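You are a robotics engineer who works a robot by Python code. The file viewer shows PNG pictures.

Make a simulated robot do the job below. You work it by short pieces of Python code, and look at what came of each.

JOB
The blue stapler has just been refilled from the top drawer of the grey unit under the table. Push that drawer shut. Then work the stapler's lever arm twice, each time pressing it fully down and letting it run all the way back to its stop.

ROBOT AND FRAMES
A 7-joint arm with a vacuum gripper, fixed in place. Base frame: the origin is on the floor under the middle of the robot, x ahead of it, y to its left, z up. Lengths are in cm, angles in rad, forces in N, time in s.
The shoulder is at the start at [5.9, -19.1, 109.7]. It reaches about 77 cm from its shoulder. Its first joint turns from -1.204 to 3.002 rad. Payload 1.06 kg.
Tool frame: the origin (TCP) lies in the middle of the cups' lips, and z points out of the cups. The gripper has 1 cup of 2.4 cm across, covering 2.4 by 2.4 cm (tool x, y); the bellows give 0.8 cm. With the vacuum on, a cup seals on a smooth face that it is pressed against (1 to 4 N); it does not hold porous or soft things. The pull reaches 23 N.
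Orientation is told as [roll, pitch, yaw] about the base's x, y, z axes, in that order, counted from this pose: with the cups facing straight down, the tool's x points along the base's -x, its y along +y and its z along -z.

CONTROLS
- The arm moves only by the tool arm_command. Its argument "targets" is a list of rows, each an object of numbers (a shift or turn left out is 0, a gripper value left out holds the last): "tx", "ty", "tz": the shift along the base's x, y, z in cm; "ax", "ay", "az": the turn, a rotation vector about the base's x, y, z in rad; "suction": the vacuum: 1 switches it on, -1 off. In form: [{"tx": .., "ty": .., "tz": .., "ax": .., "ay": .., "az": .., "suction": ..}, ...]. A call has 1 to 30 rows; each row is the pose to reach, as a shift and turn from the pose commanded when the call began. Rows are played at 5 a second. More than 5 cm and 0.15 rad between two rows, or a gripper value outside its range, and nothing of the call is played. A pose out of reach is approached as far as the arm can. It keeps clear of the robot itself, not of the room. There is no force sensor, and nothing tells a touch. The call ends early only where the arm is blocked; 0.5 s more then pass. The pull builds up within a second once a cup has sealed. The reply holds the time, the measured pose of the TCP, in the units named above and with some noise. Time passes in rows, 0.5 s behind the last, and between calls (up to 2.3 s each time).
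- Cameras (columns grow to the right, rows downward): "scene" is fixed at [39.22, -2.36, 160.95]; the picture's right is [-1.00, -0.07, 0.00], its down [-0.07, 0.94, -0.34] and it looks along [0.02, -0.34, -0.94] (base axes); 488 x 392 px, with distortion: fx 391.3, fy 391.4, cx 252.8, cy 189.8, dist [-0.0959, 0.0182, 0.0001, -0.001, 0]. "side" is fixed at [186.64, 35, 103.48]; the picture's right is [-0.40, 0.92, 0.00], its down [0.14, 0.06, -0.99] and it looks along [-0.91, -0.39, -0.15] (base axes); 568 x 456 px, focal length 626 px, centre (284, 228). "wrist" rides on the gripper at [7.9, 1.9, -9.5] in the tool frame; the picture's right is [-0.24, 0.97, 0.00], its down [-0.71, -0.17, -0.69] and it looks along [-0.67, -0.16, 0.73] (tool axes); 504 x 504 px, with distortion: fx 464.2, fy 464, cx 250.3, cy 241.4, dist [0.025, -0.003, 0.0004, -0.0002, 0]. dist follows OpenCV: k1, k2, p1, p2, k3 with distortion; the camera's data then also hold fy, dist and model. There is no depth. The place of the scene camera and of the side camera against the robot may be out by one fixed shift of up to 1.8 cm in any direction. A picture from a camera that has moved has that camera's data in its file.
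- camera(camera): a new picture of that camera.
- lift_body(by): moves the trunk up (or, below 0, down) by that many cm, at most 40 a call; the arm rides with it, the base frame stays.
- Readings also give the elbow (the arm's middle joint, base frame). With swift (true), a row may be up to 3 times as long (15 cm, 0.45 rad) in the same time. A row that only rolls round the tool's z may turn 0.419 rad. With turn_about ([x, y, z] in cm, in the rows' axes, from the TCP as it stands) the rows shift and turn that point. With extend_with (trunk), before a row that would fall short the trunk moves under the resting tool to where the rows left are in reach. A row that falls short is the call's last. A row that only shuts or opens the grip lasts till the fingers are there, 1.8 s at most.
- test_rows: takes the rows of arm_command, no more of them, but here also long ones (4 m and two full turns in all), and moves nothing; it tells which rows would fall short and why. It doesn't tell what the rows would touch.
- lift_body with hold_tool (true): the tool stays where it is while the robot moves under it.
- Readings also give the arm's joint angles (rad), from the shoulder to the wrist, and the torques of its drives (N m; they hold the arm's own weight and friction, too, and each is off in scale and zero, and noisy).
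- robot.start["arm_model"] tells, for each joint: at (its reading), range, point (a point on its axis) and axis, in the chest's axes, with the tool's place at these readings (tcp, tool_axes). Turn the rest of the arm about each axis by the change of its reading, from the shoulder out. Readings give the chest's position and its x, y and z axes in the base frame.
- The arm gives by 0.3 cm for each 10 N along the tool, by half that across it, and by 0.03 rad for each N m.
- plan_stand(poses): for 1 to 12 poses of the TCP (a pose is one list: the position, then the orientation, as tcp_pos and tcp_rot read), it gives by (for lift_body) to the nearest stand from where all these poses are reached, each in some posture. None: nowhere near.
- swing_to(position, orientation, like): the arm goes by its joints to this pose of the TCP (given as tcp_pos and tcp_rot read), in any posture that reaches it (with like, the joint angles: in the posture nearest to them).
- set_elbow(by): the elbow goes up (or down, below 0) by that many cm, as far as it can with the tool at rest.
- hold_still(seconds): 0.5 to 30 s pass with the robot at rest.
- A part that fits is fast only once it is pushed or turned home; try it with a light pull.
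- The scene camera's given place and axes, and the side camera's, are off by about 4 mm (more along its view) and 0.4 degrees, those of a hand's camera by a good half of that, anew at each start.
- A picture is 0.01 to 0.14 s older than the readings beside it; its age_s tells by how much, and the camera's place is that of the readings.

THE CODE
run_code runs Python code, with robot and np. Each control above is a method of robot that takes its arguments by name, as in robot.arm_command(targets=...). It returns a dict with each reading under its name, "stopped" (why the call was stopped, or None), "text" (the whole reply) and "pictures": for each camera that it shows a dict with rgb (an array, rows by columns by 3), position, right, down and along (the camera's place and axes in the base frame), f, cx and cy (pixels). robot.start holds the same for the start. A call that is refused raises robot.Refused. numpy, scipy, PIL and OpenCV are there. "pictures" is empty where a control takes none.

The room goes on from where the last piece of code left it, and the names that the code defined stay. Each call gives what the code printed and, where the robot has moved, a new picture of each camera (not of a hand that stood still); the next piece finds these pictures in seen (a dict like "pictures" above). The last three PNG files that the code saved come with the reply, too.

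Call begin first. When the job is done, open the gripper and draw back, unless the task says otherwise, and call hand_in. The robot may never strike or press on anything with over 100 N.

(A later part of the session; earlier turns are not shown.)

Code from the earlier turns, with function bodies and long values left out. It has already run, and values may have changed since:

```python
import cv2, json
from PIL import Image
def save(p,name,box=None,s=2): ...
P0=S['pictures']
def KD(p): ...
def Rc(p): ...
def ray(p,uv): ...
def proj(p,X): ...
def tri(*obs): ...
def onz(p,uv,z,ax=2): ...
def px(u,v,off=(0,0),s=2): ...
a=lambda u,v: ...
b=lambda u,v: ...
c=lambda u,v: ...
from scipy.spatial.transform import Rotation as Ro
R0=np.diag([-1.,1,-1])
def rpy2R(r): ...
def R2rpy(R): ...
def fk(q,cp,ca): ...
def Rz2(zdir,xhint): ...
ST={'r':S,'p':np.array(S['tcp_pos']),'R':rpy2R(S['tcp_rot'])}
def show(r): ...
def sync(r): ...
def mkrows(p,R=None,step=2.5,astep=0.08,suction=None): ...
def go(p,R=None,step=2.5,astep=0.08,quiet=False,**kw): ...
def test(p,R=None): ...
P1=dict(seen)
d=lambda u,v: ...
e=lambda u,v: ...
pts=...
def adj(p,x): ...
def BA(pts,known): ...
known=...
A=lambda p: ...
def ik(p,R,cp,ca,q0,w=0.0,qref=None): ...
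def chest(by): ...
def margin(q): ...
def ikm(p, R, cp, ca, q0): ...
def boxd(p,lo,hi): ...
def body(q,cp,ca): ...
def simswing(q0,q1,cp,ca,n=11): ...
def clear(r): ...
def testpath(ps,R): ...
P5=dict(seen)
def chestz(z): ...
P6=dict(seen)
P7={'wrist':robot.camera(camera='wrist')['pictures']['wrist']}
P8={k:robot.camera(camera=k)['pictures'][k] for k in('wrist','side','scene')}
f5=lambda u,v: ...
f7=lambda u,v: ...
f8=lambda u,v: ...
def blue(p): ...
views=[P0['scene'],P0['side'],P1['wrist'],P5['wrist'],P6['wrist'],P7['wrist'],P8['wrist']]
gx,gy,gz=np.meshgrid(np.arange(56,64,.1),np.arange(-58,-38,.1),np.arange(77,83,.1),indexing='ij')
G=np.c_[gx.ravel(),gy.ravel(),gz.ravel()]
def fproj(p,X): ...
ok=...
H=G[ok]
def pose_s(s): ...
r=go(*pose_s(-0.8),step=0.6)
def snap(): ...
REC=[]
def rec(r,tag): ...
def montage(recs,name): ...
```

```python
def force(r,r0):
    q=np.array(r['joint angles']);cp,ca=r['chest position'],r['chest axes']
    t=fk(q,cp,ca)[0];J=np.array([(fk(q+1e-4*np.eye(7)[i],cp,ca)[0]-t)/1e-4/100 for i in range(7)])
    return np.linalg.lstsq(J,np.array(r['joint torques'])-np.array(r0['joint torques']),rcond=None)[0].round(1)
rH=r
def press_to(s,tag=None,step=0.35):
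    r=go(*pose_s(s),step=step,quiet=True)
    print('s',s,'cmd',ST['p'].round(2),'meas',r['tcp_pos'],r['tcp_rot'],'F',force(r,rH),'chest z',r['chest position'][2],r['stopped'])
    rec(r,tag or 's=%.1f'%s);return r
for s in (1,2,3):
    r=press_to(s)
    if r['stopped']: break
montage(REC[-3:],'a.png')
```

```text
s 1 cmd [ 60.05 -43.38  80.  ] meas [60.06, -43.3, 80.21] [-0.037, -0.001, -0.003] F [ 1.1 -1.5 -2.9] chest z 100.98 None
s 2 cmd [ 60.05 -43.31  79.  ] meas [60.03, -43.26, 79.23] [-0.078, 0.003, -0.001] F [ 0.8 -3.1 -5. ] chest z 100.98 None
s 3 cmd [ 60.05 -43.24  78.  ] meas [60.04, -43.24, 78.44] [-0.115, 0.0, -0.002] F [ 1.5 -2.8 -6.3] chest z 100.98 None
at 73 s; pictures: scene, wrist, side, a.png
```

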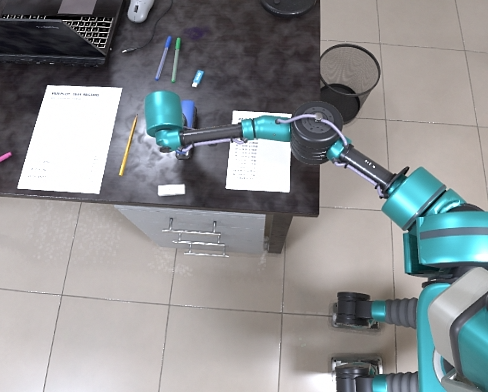

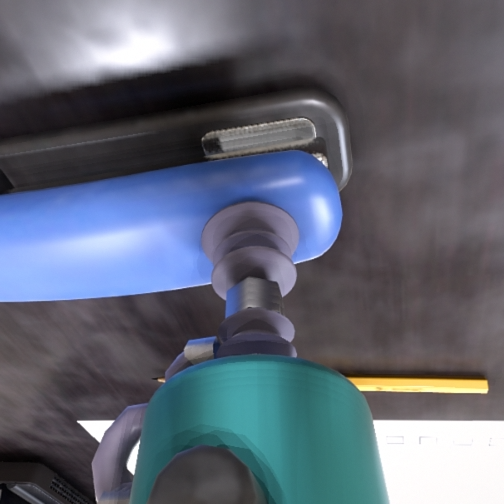

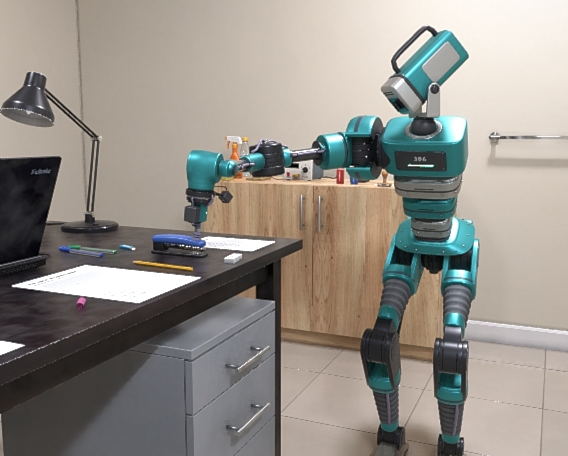

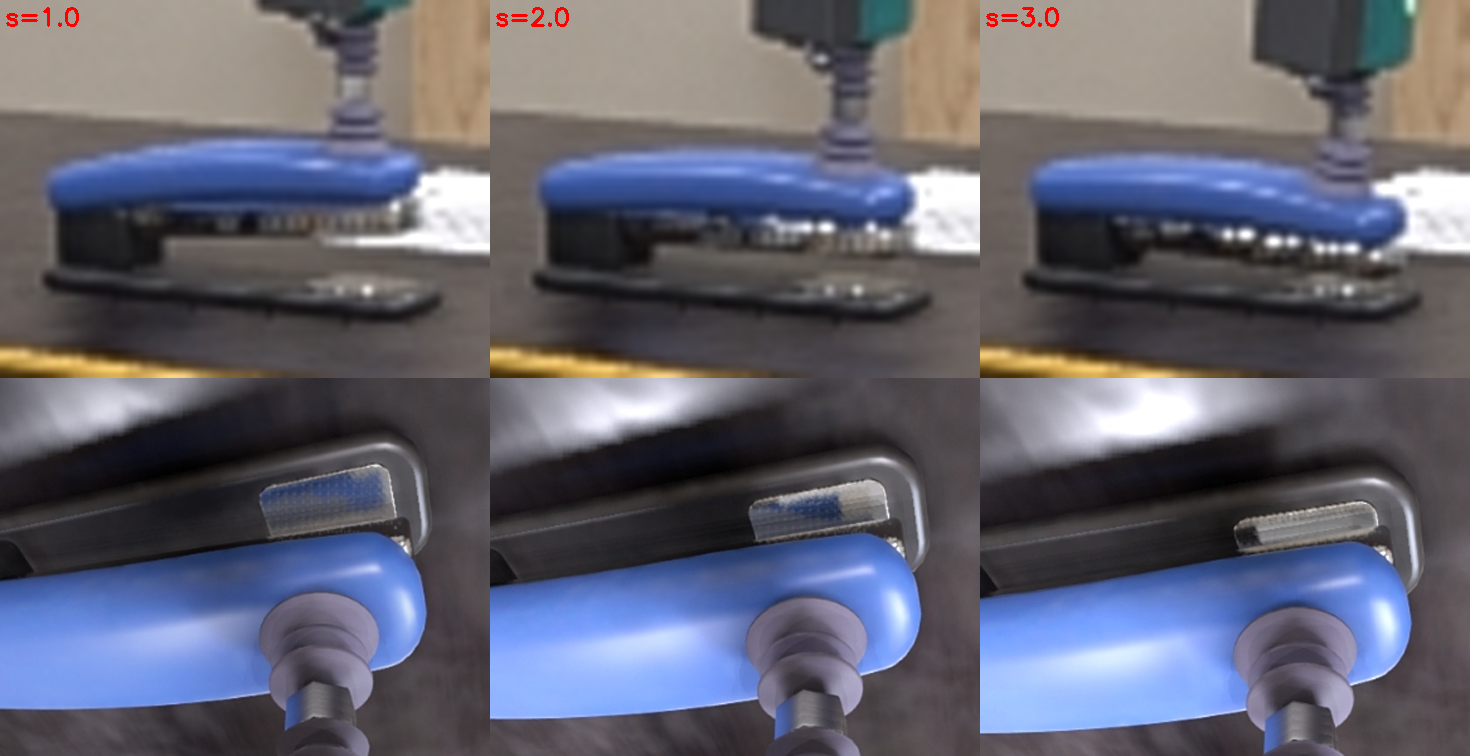

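```python
for s in (3.5,4.0,4.4):
    r=press_to(s)
    if r['stopped'] or force(r,rH)[2]<-30: break
montage(REC[-3:],'a.png')
```

```text
s 3.5 cmd [ 60.05 -43.21  77.5 ] meas [60.06, -43.26, 78.39] [-0.133, -0.008, -0.005] F [  2.3  -0.6 -16.6] chest z 101.04 None
s 4.0 cmd [ 60.05 -43.2   77.  ] meas [60.16, -43.26, 78.32] [-0.143, -0.01, -0.004] F [  1.5  -0.1 -26.9] chest z 101.05 None
s 4.4 cmd [ 60.05 -43.2   76.6 ] meas [60.15, -43.25, 78.3] [-0.139, -0.015, -0.005] F [  3.7   2.4 -35.6] chest z 100.93 None
at 74 s; pictures: scene, wrist, side, a.png
```

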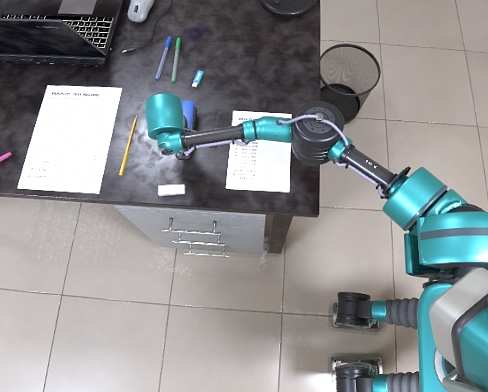

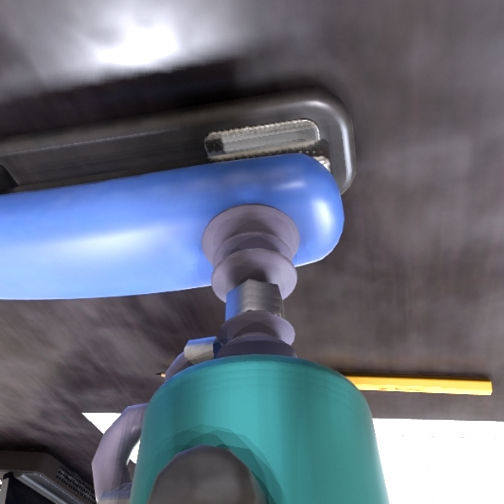

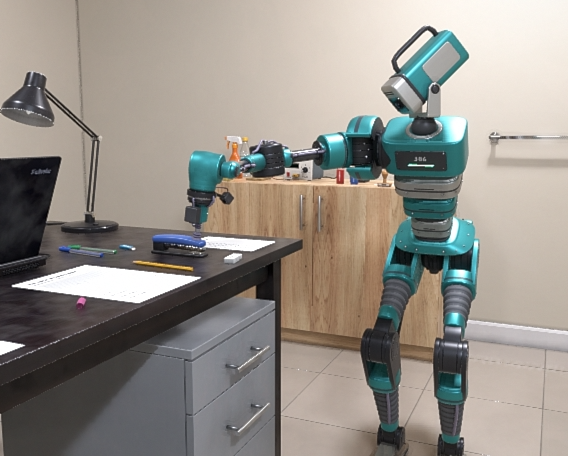

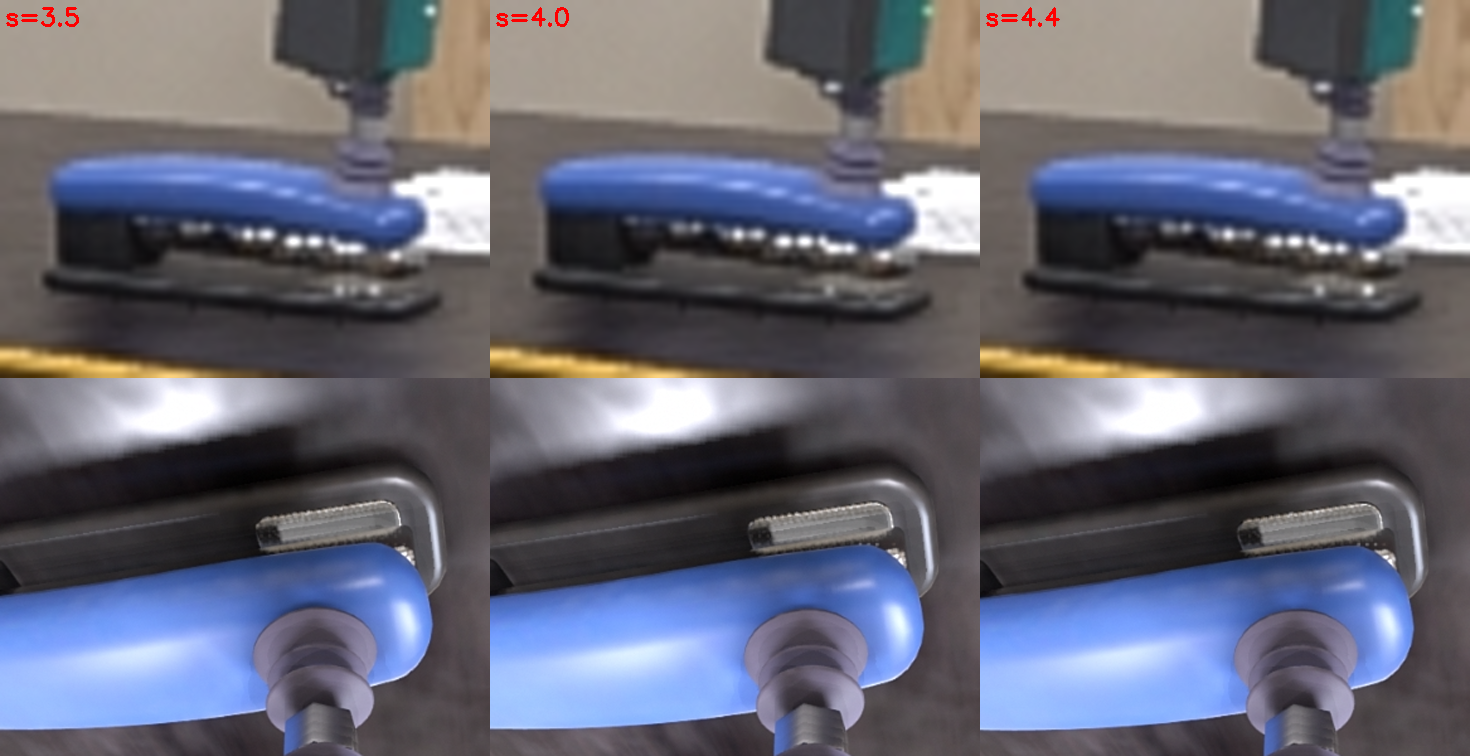

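```python
pD=REC[-1][2]
im=pD['wrist']['rgb'].astype(float);g=(255*(im/255)**0.6).astype(np.uint8)
save(g,'a.png',(190,90,370,210),6)
im=pD['side']['rgb'].astype(float);g=(255*(im/255)**0.7).astype(np.uint8)
save(g,'b.png',(145,225,215,265),15)
im=REC[0][2]['wrist']['rgb'].astype(float);g=(255*(im/255)**0.6).astype(np.uint8)
save(g,'c.png',(190,40,370,160),6)
```

```text
at 74 s; pictures: a.png, b.png, c.png
```

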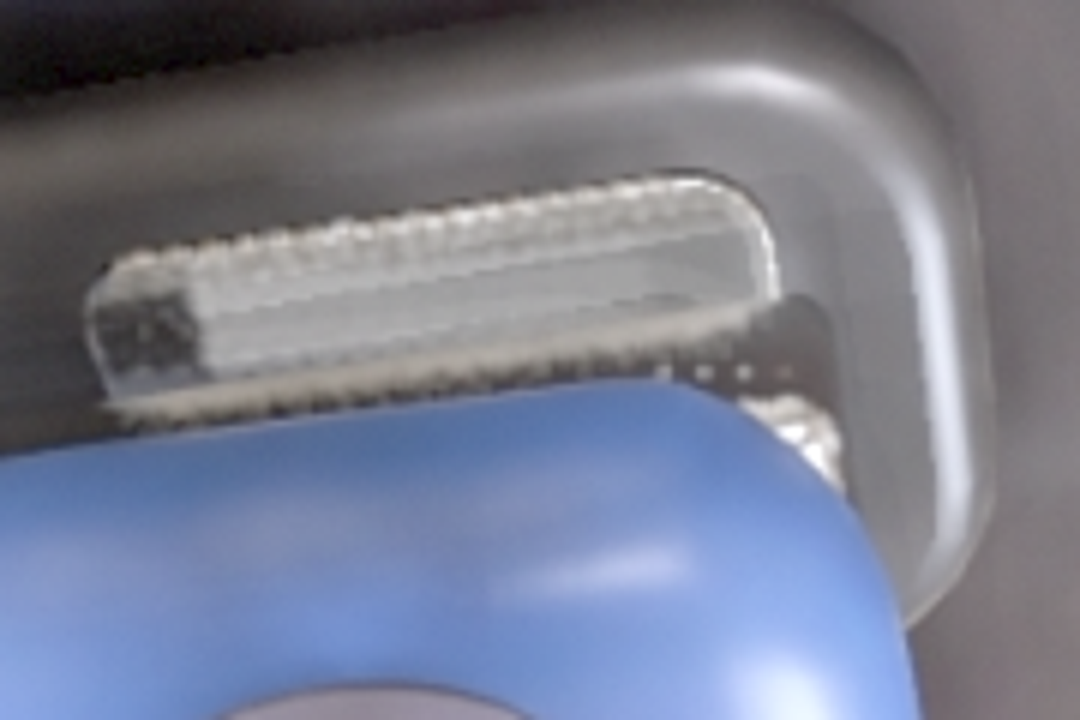

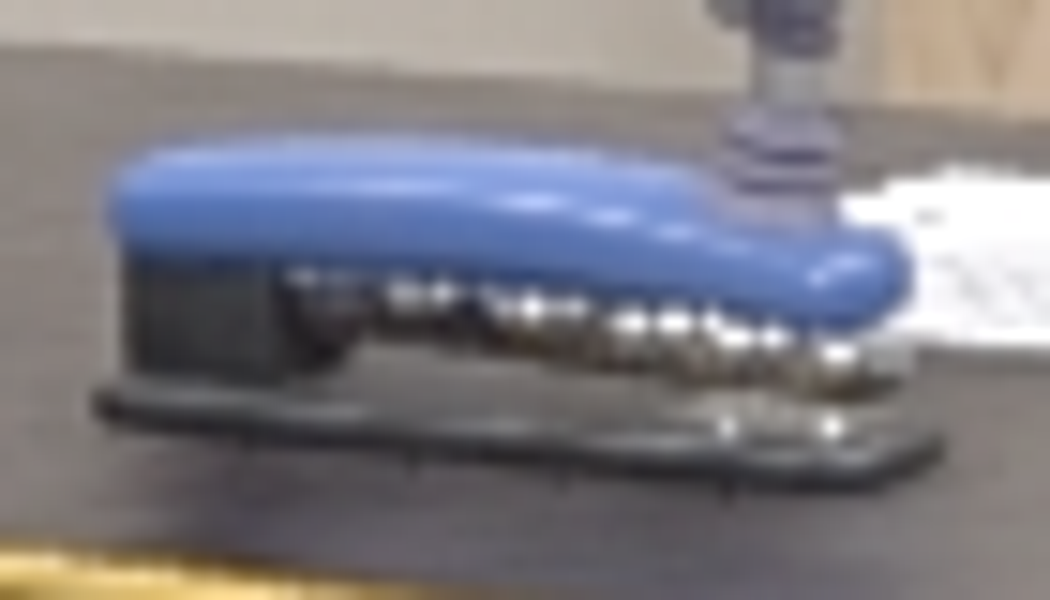

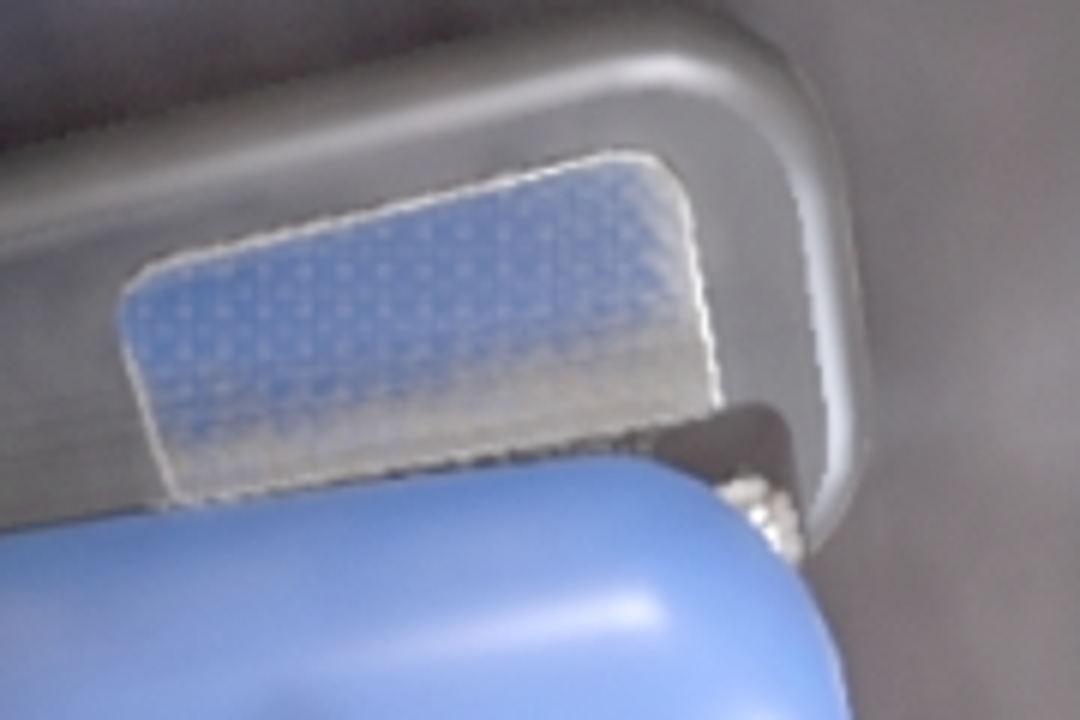

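```python
wD=A(pD['wrist']);wH=A(REC[0][2]['wrist'])
print('nose down',onz(wD,px(815,293,(190,90),6),59.12,0),'anvil down',onz(wD,px(745,170,(190,90),6),58.76,0))
print('nose rest',onz(wH,px(778,402,(190,40),6),59.12,0),'anvil rest',onz(wH,px(665,148,(190,40),6),58.76,0))
sD=A(pD['side'])
print('side nose',onz(sD,px(850,402,(145,225),15),61.0,0),'anvil',onz(sD,px(832,427,(145,225),15),61.3,0))
```

```text
nose down [ 59.12 -41.24  76.31] anvil down [ 58.76 -41.52  75.77]
nose rest [ 59.12 -41.29  78.47] anvil rest [ 58.76 -41.59  76.01]
side nose [ 61.   -41.44  76.45] anvil [ 61.3  -41.6   76.09]
at 74 s; pictures: none, as the robot has not moved
```

```python
def lever(p):
    im=p['side']['rgb'][226:256,172:186].astype(float)
    w=np.clip(im[...,2]-im[...,0]-15,0,60)
    return (w*np.arange(226,256)[:,None]).sum()/w.sum()
l0=lever(P0);print('start',round(l0,2))
for tag,rr,p,cmd in REC: print(tag,round(lever(p)-l0,2),'px',force(rr,rH)[2])
```

```text
start 235.17
hover 0.1 px 0.0
s=1.0 1.07 px -2.9
s=2.0 2.39 px -5.0
s=3.0 3.49 px -6.3
s=3.5 3.52 px -16.6
s=4.0 3.54 px -26.9
s=4.4 3.53 px -35.6
at 74 s; pictures: none, as the robot has not moved
```

```python
r=press_to(3.0,step=0.5)
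r=press_to(0,step=0.5)
r=press_to(-2.0,'up1',step=0.7)
r=robot.hold_still(seconds=1.5);rec(r,'up1 +1.5s')
for tag,rr,p,cmd in REC[-4:]: print(tag,round(lever(p)-l0,2),'px')
montage([REC[0]]+REC[-2:],'a.png')
```

```text
s 3.0 cmd [ 60.05 -43.24  78.  ] meas [59.95, -43.16, 78.33] [-0.116, -0.006, 0.001] F [ 1.1 -3.  -6.9] chest z 100.96 None
s 0 cmd [ 60.05 -43.45  81.  ] meas [59.88, -43.33, 81.0] [0.0, 0.001, 0.0] F [ 0.9  0.1 -1. ] chest z 100.96 None
s -2.0 cmd [ 60.05 -43.45  83.  ] meas [60.17, -43.5, 83.06] [0.002, 0.001, 0.0] F [0.4 0.8 0.8] chest z 100.96 None
s=3.0 3.48 px
s=0.0 0.06 px
up1 0.12 px
up1 +1.5s 0.12 px
at 80 s; pictures: scene, wrist, side, a.png
```

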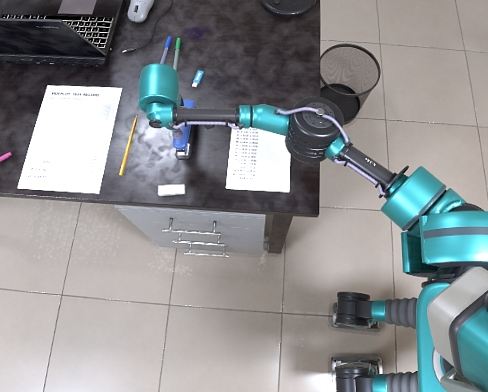

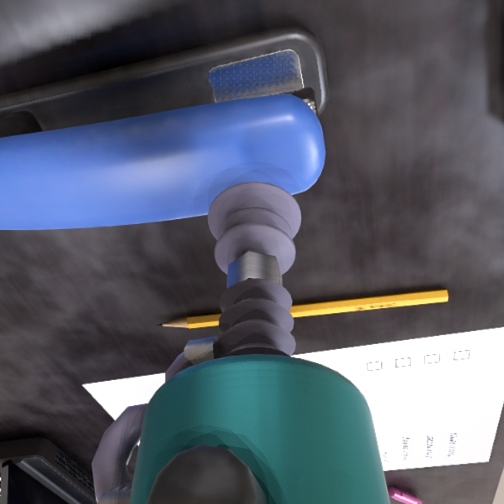

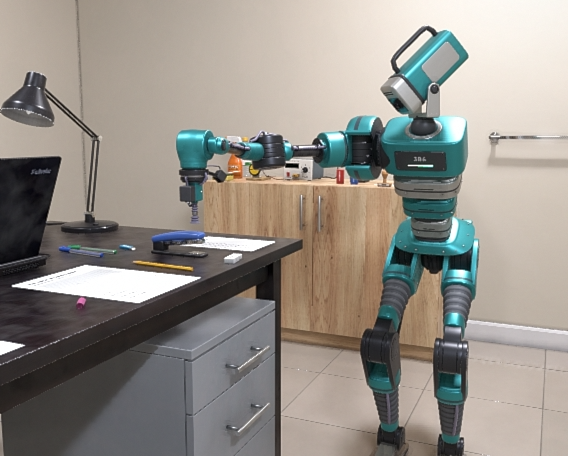

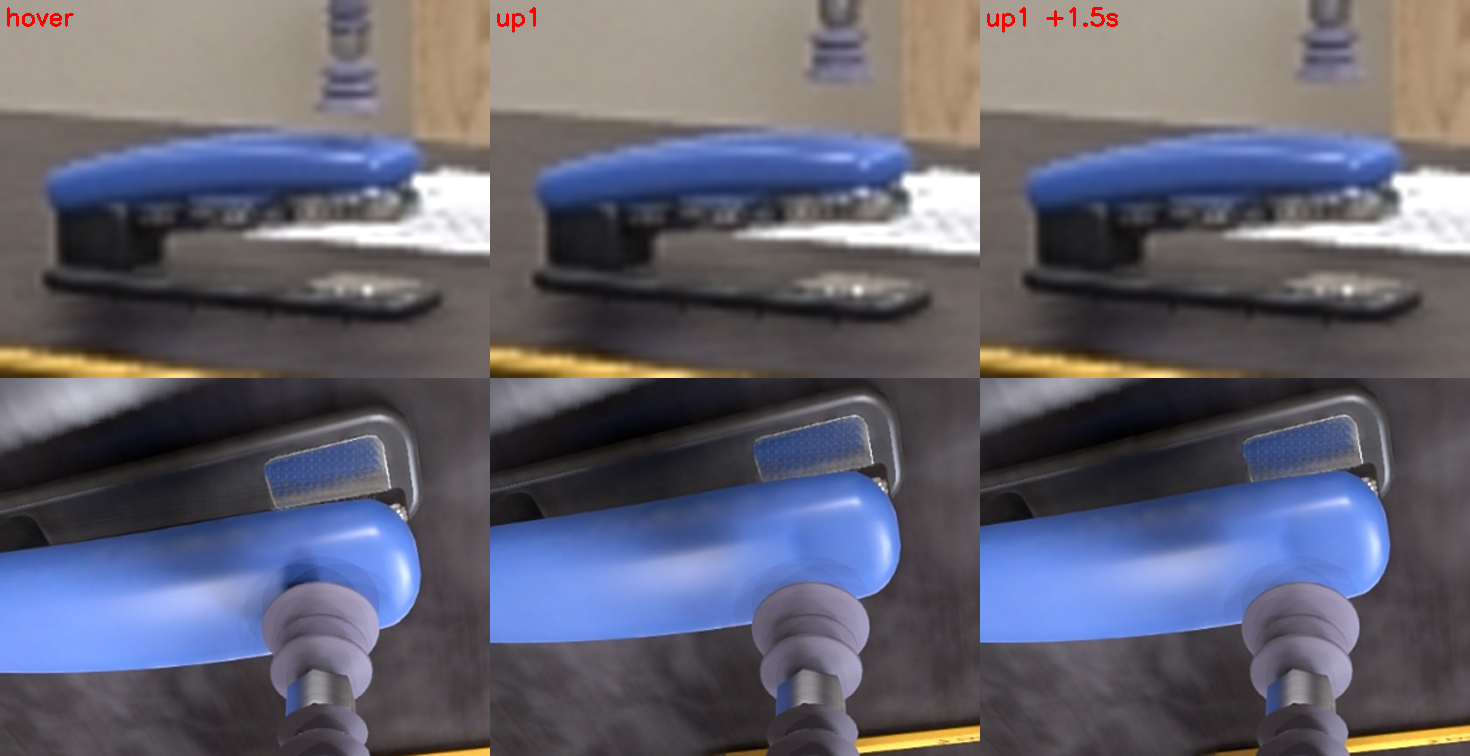

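```python
r=press_to(0,step=0.6)
r=press_to(3.0,step=0.35)
r=press_to(3.9,'down2',step=0.3)
for tag,rr,p,cmd in REC[-3:]: print(tag,round(lever(p)-l0,2),'px')
montage(REC[-3:],'a.png')
```

```text
s 0 cmd [ 60.05 -43.45  81.  ] meas [60.0, -43.5, 81.13] [0.002, 0.001, 0.0] F [-0.1 -0.2  0.6] chest z 100.82 None
s 3.0 cmd [ 60.05 -43.24  78.  ] meas [60.0, -43.07, 78.26] [-0.12, 0.002, 0.001] F [ 1.9 -3.2 -6.4] chest z 100.83 None
s 3.9 cmd [ 60.05 -43.2   77.1 ] meas [60.0, -43.13, 78.38] [-0.141, -0.009, -0.005] F [  2.3  -2.  -23.8] chest z 100.92 None
s=0.0 0.07 px
s=3.0 3.5 px
down2 3.54 px
at 84 s; pictures: scene, wrist, side, a.png
```

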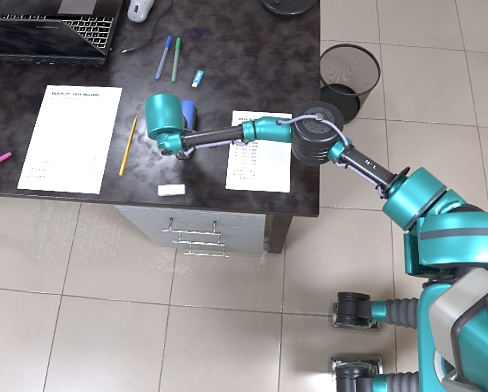

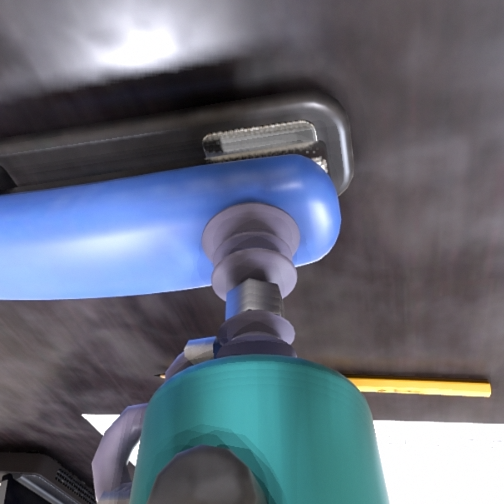

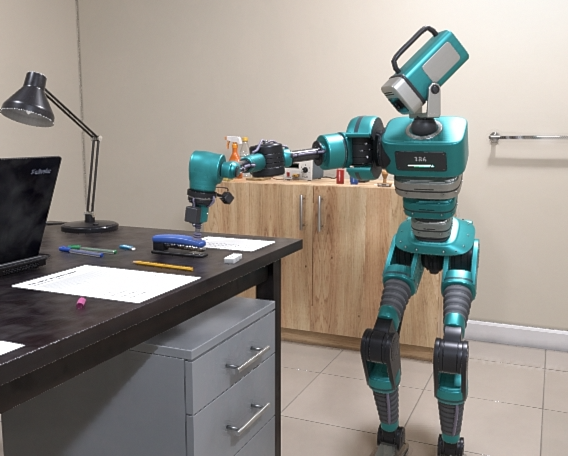

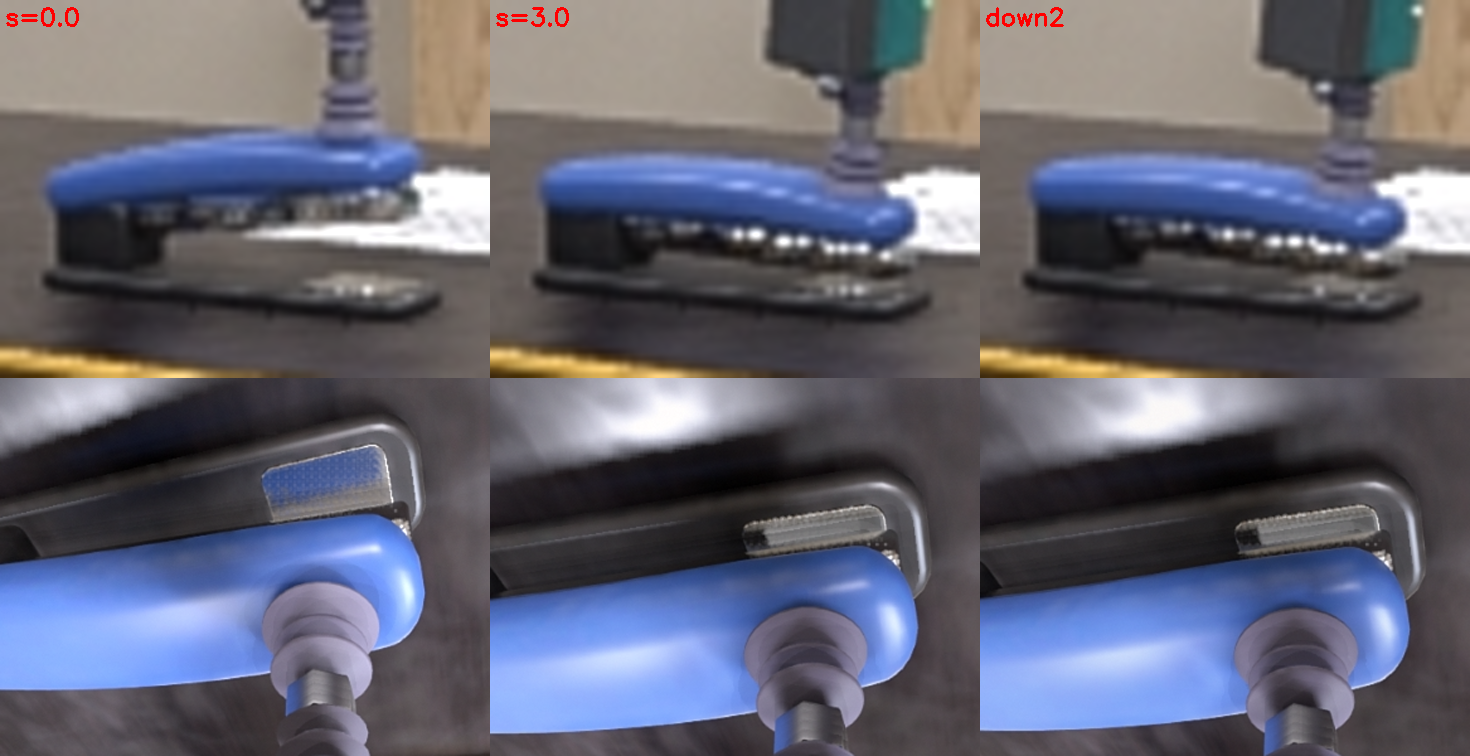

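```python
r=press_to(3.0,step=0.5)
r=press_to(0,step=0.5)
r=press_to(-3.0,'up2',step=0.8)
r=go([57,-41,89],R0,step=1.5,quiet=True,suction=-1)
test([36,-30,94],R0)
r=go([36,-30,94],R0);clear(r)
r=robot.hold_still(seconds=1.5);pE=rec(r,'end')
for tag,rr,p,cmd in REC[-4:]: print(tag,round(lever(p)-l0,2),'px')
sc=robot.camera(camera='scene')['pictures']['scene']
save(np.hstack([P0['scene']['rgb'][0:300,0:330],sc['rgb'][0:300,0:330]]),'a.png',None,2)
save(np.hstack([P0['side']['rgb'][210:456,110:340],pE['side']['rgb'][210:456,110:340]]),'b.png',None,3)
```

```text
s 3.0 cmd [ 60.05 -43.24  78.  ] meas [60.08, -43.21, 78.26] [-0.122, -0.004, -0.006] F [ 1.7 -3.3 -7.7] chest z 100.81 None
s 0 cmd [ 60.05 -43.45  81.  ] meas [59.99, -43.46, 81.08] [-0.002, 0.004, -0.003] F [1.1 0.2 0.2] chest z 100.82 None
s -3.0 cmd [ 60.05 -43.45  84.  ] meas [60.03, -43.4, 83.99] [-0.002, 0.004, -0.003] F [-0.1  0.5  1.3] chest z 100.82 None
every row is in reach
t 91.9 pos [35.97, -30.17, 94.13] rot [-0.004, 0.001, -0.002] stop None 
 q [2.238, 1.377, -1.134, 2.36, 1.969, -1.922, 1.061] 
 tq [6.6, -1.38, 4.75, -1.57, -0.43, -0.02, 0.01] elbow [15.81, -48.08, 101.97] chest [5.96, -0.05, 101.18] [0.836, 0.0, -0.5488] [-29.3, 20.0]
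 clear {'table': 19.2, 'leg': 24.3, 'unit': 34.4, 'drawer': 37.1} wrist [ 36.  -30.  112.5]
s=3.0 3.53 px
s=0.0 0.05 px
up2 0.11 px
end -0.03 px
at 93 s; pictures: scene, wrist, side, a.png, b.png
```

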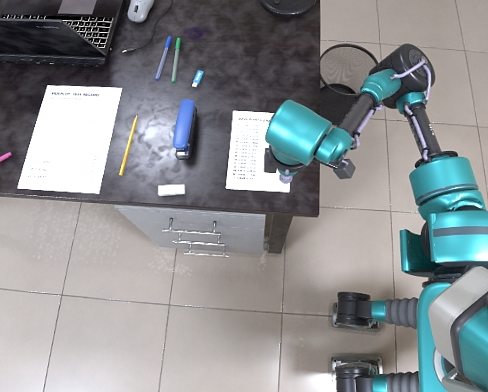

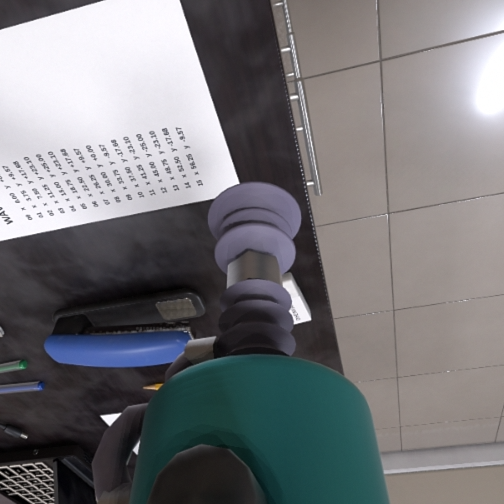

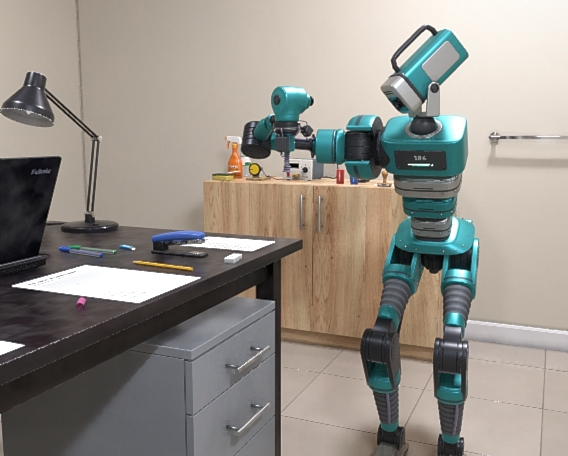

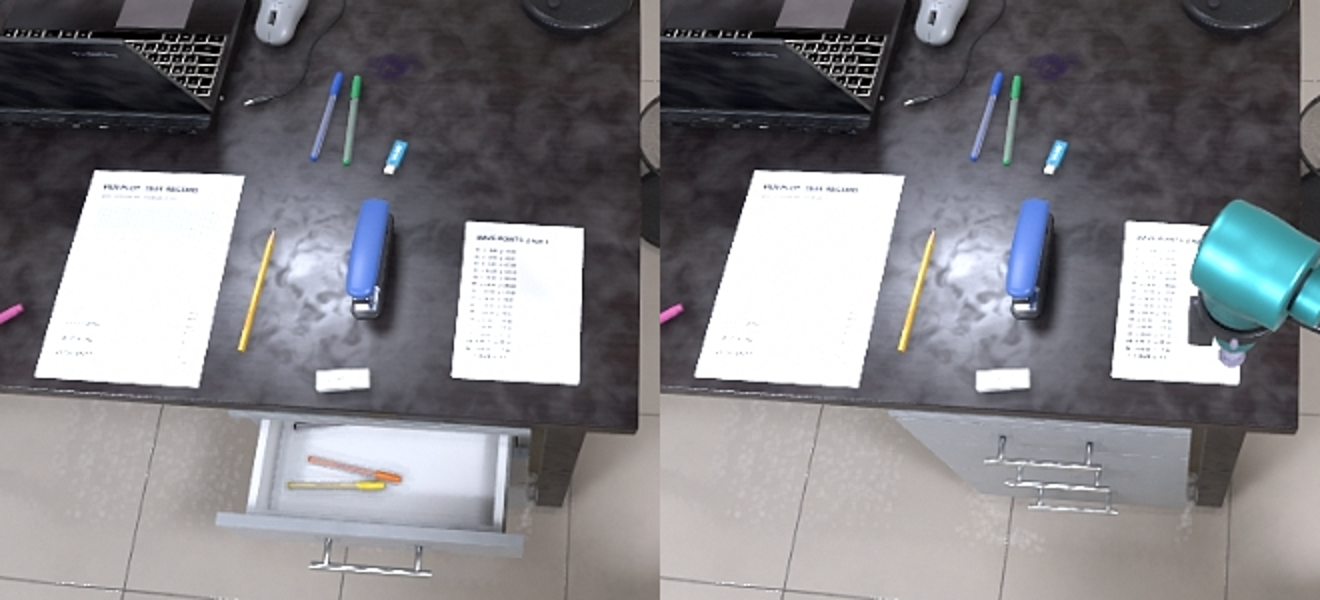

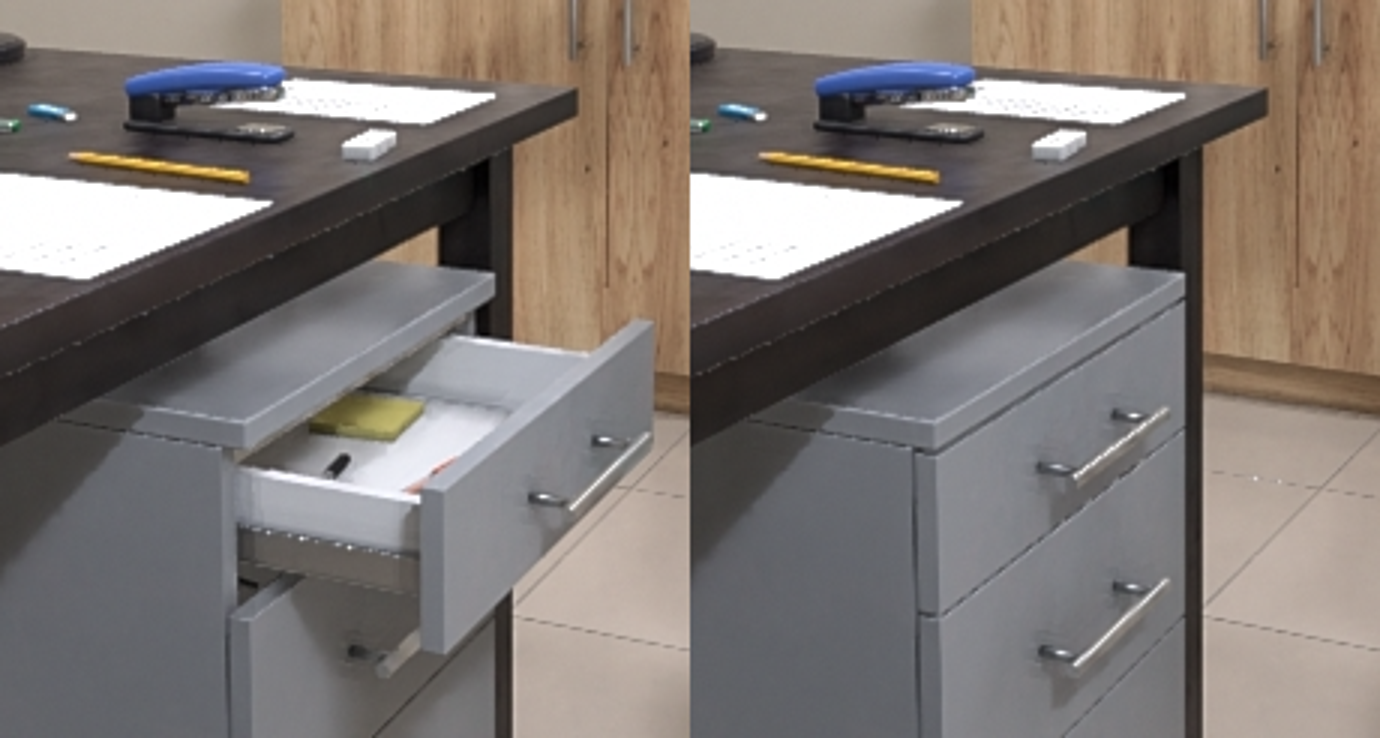

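Request:
hand_in()

```text
Handed in.
```

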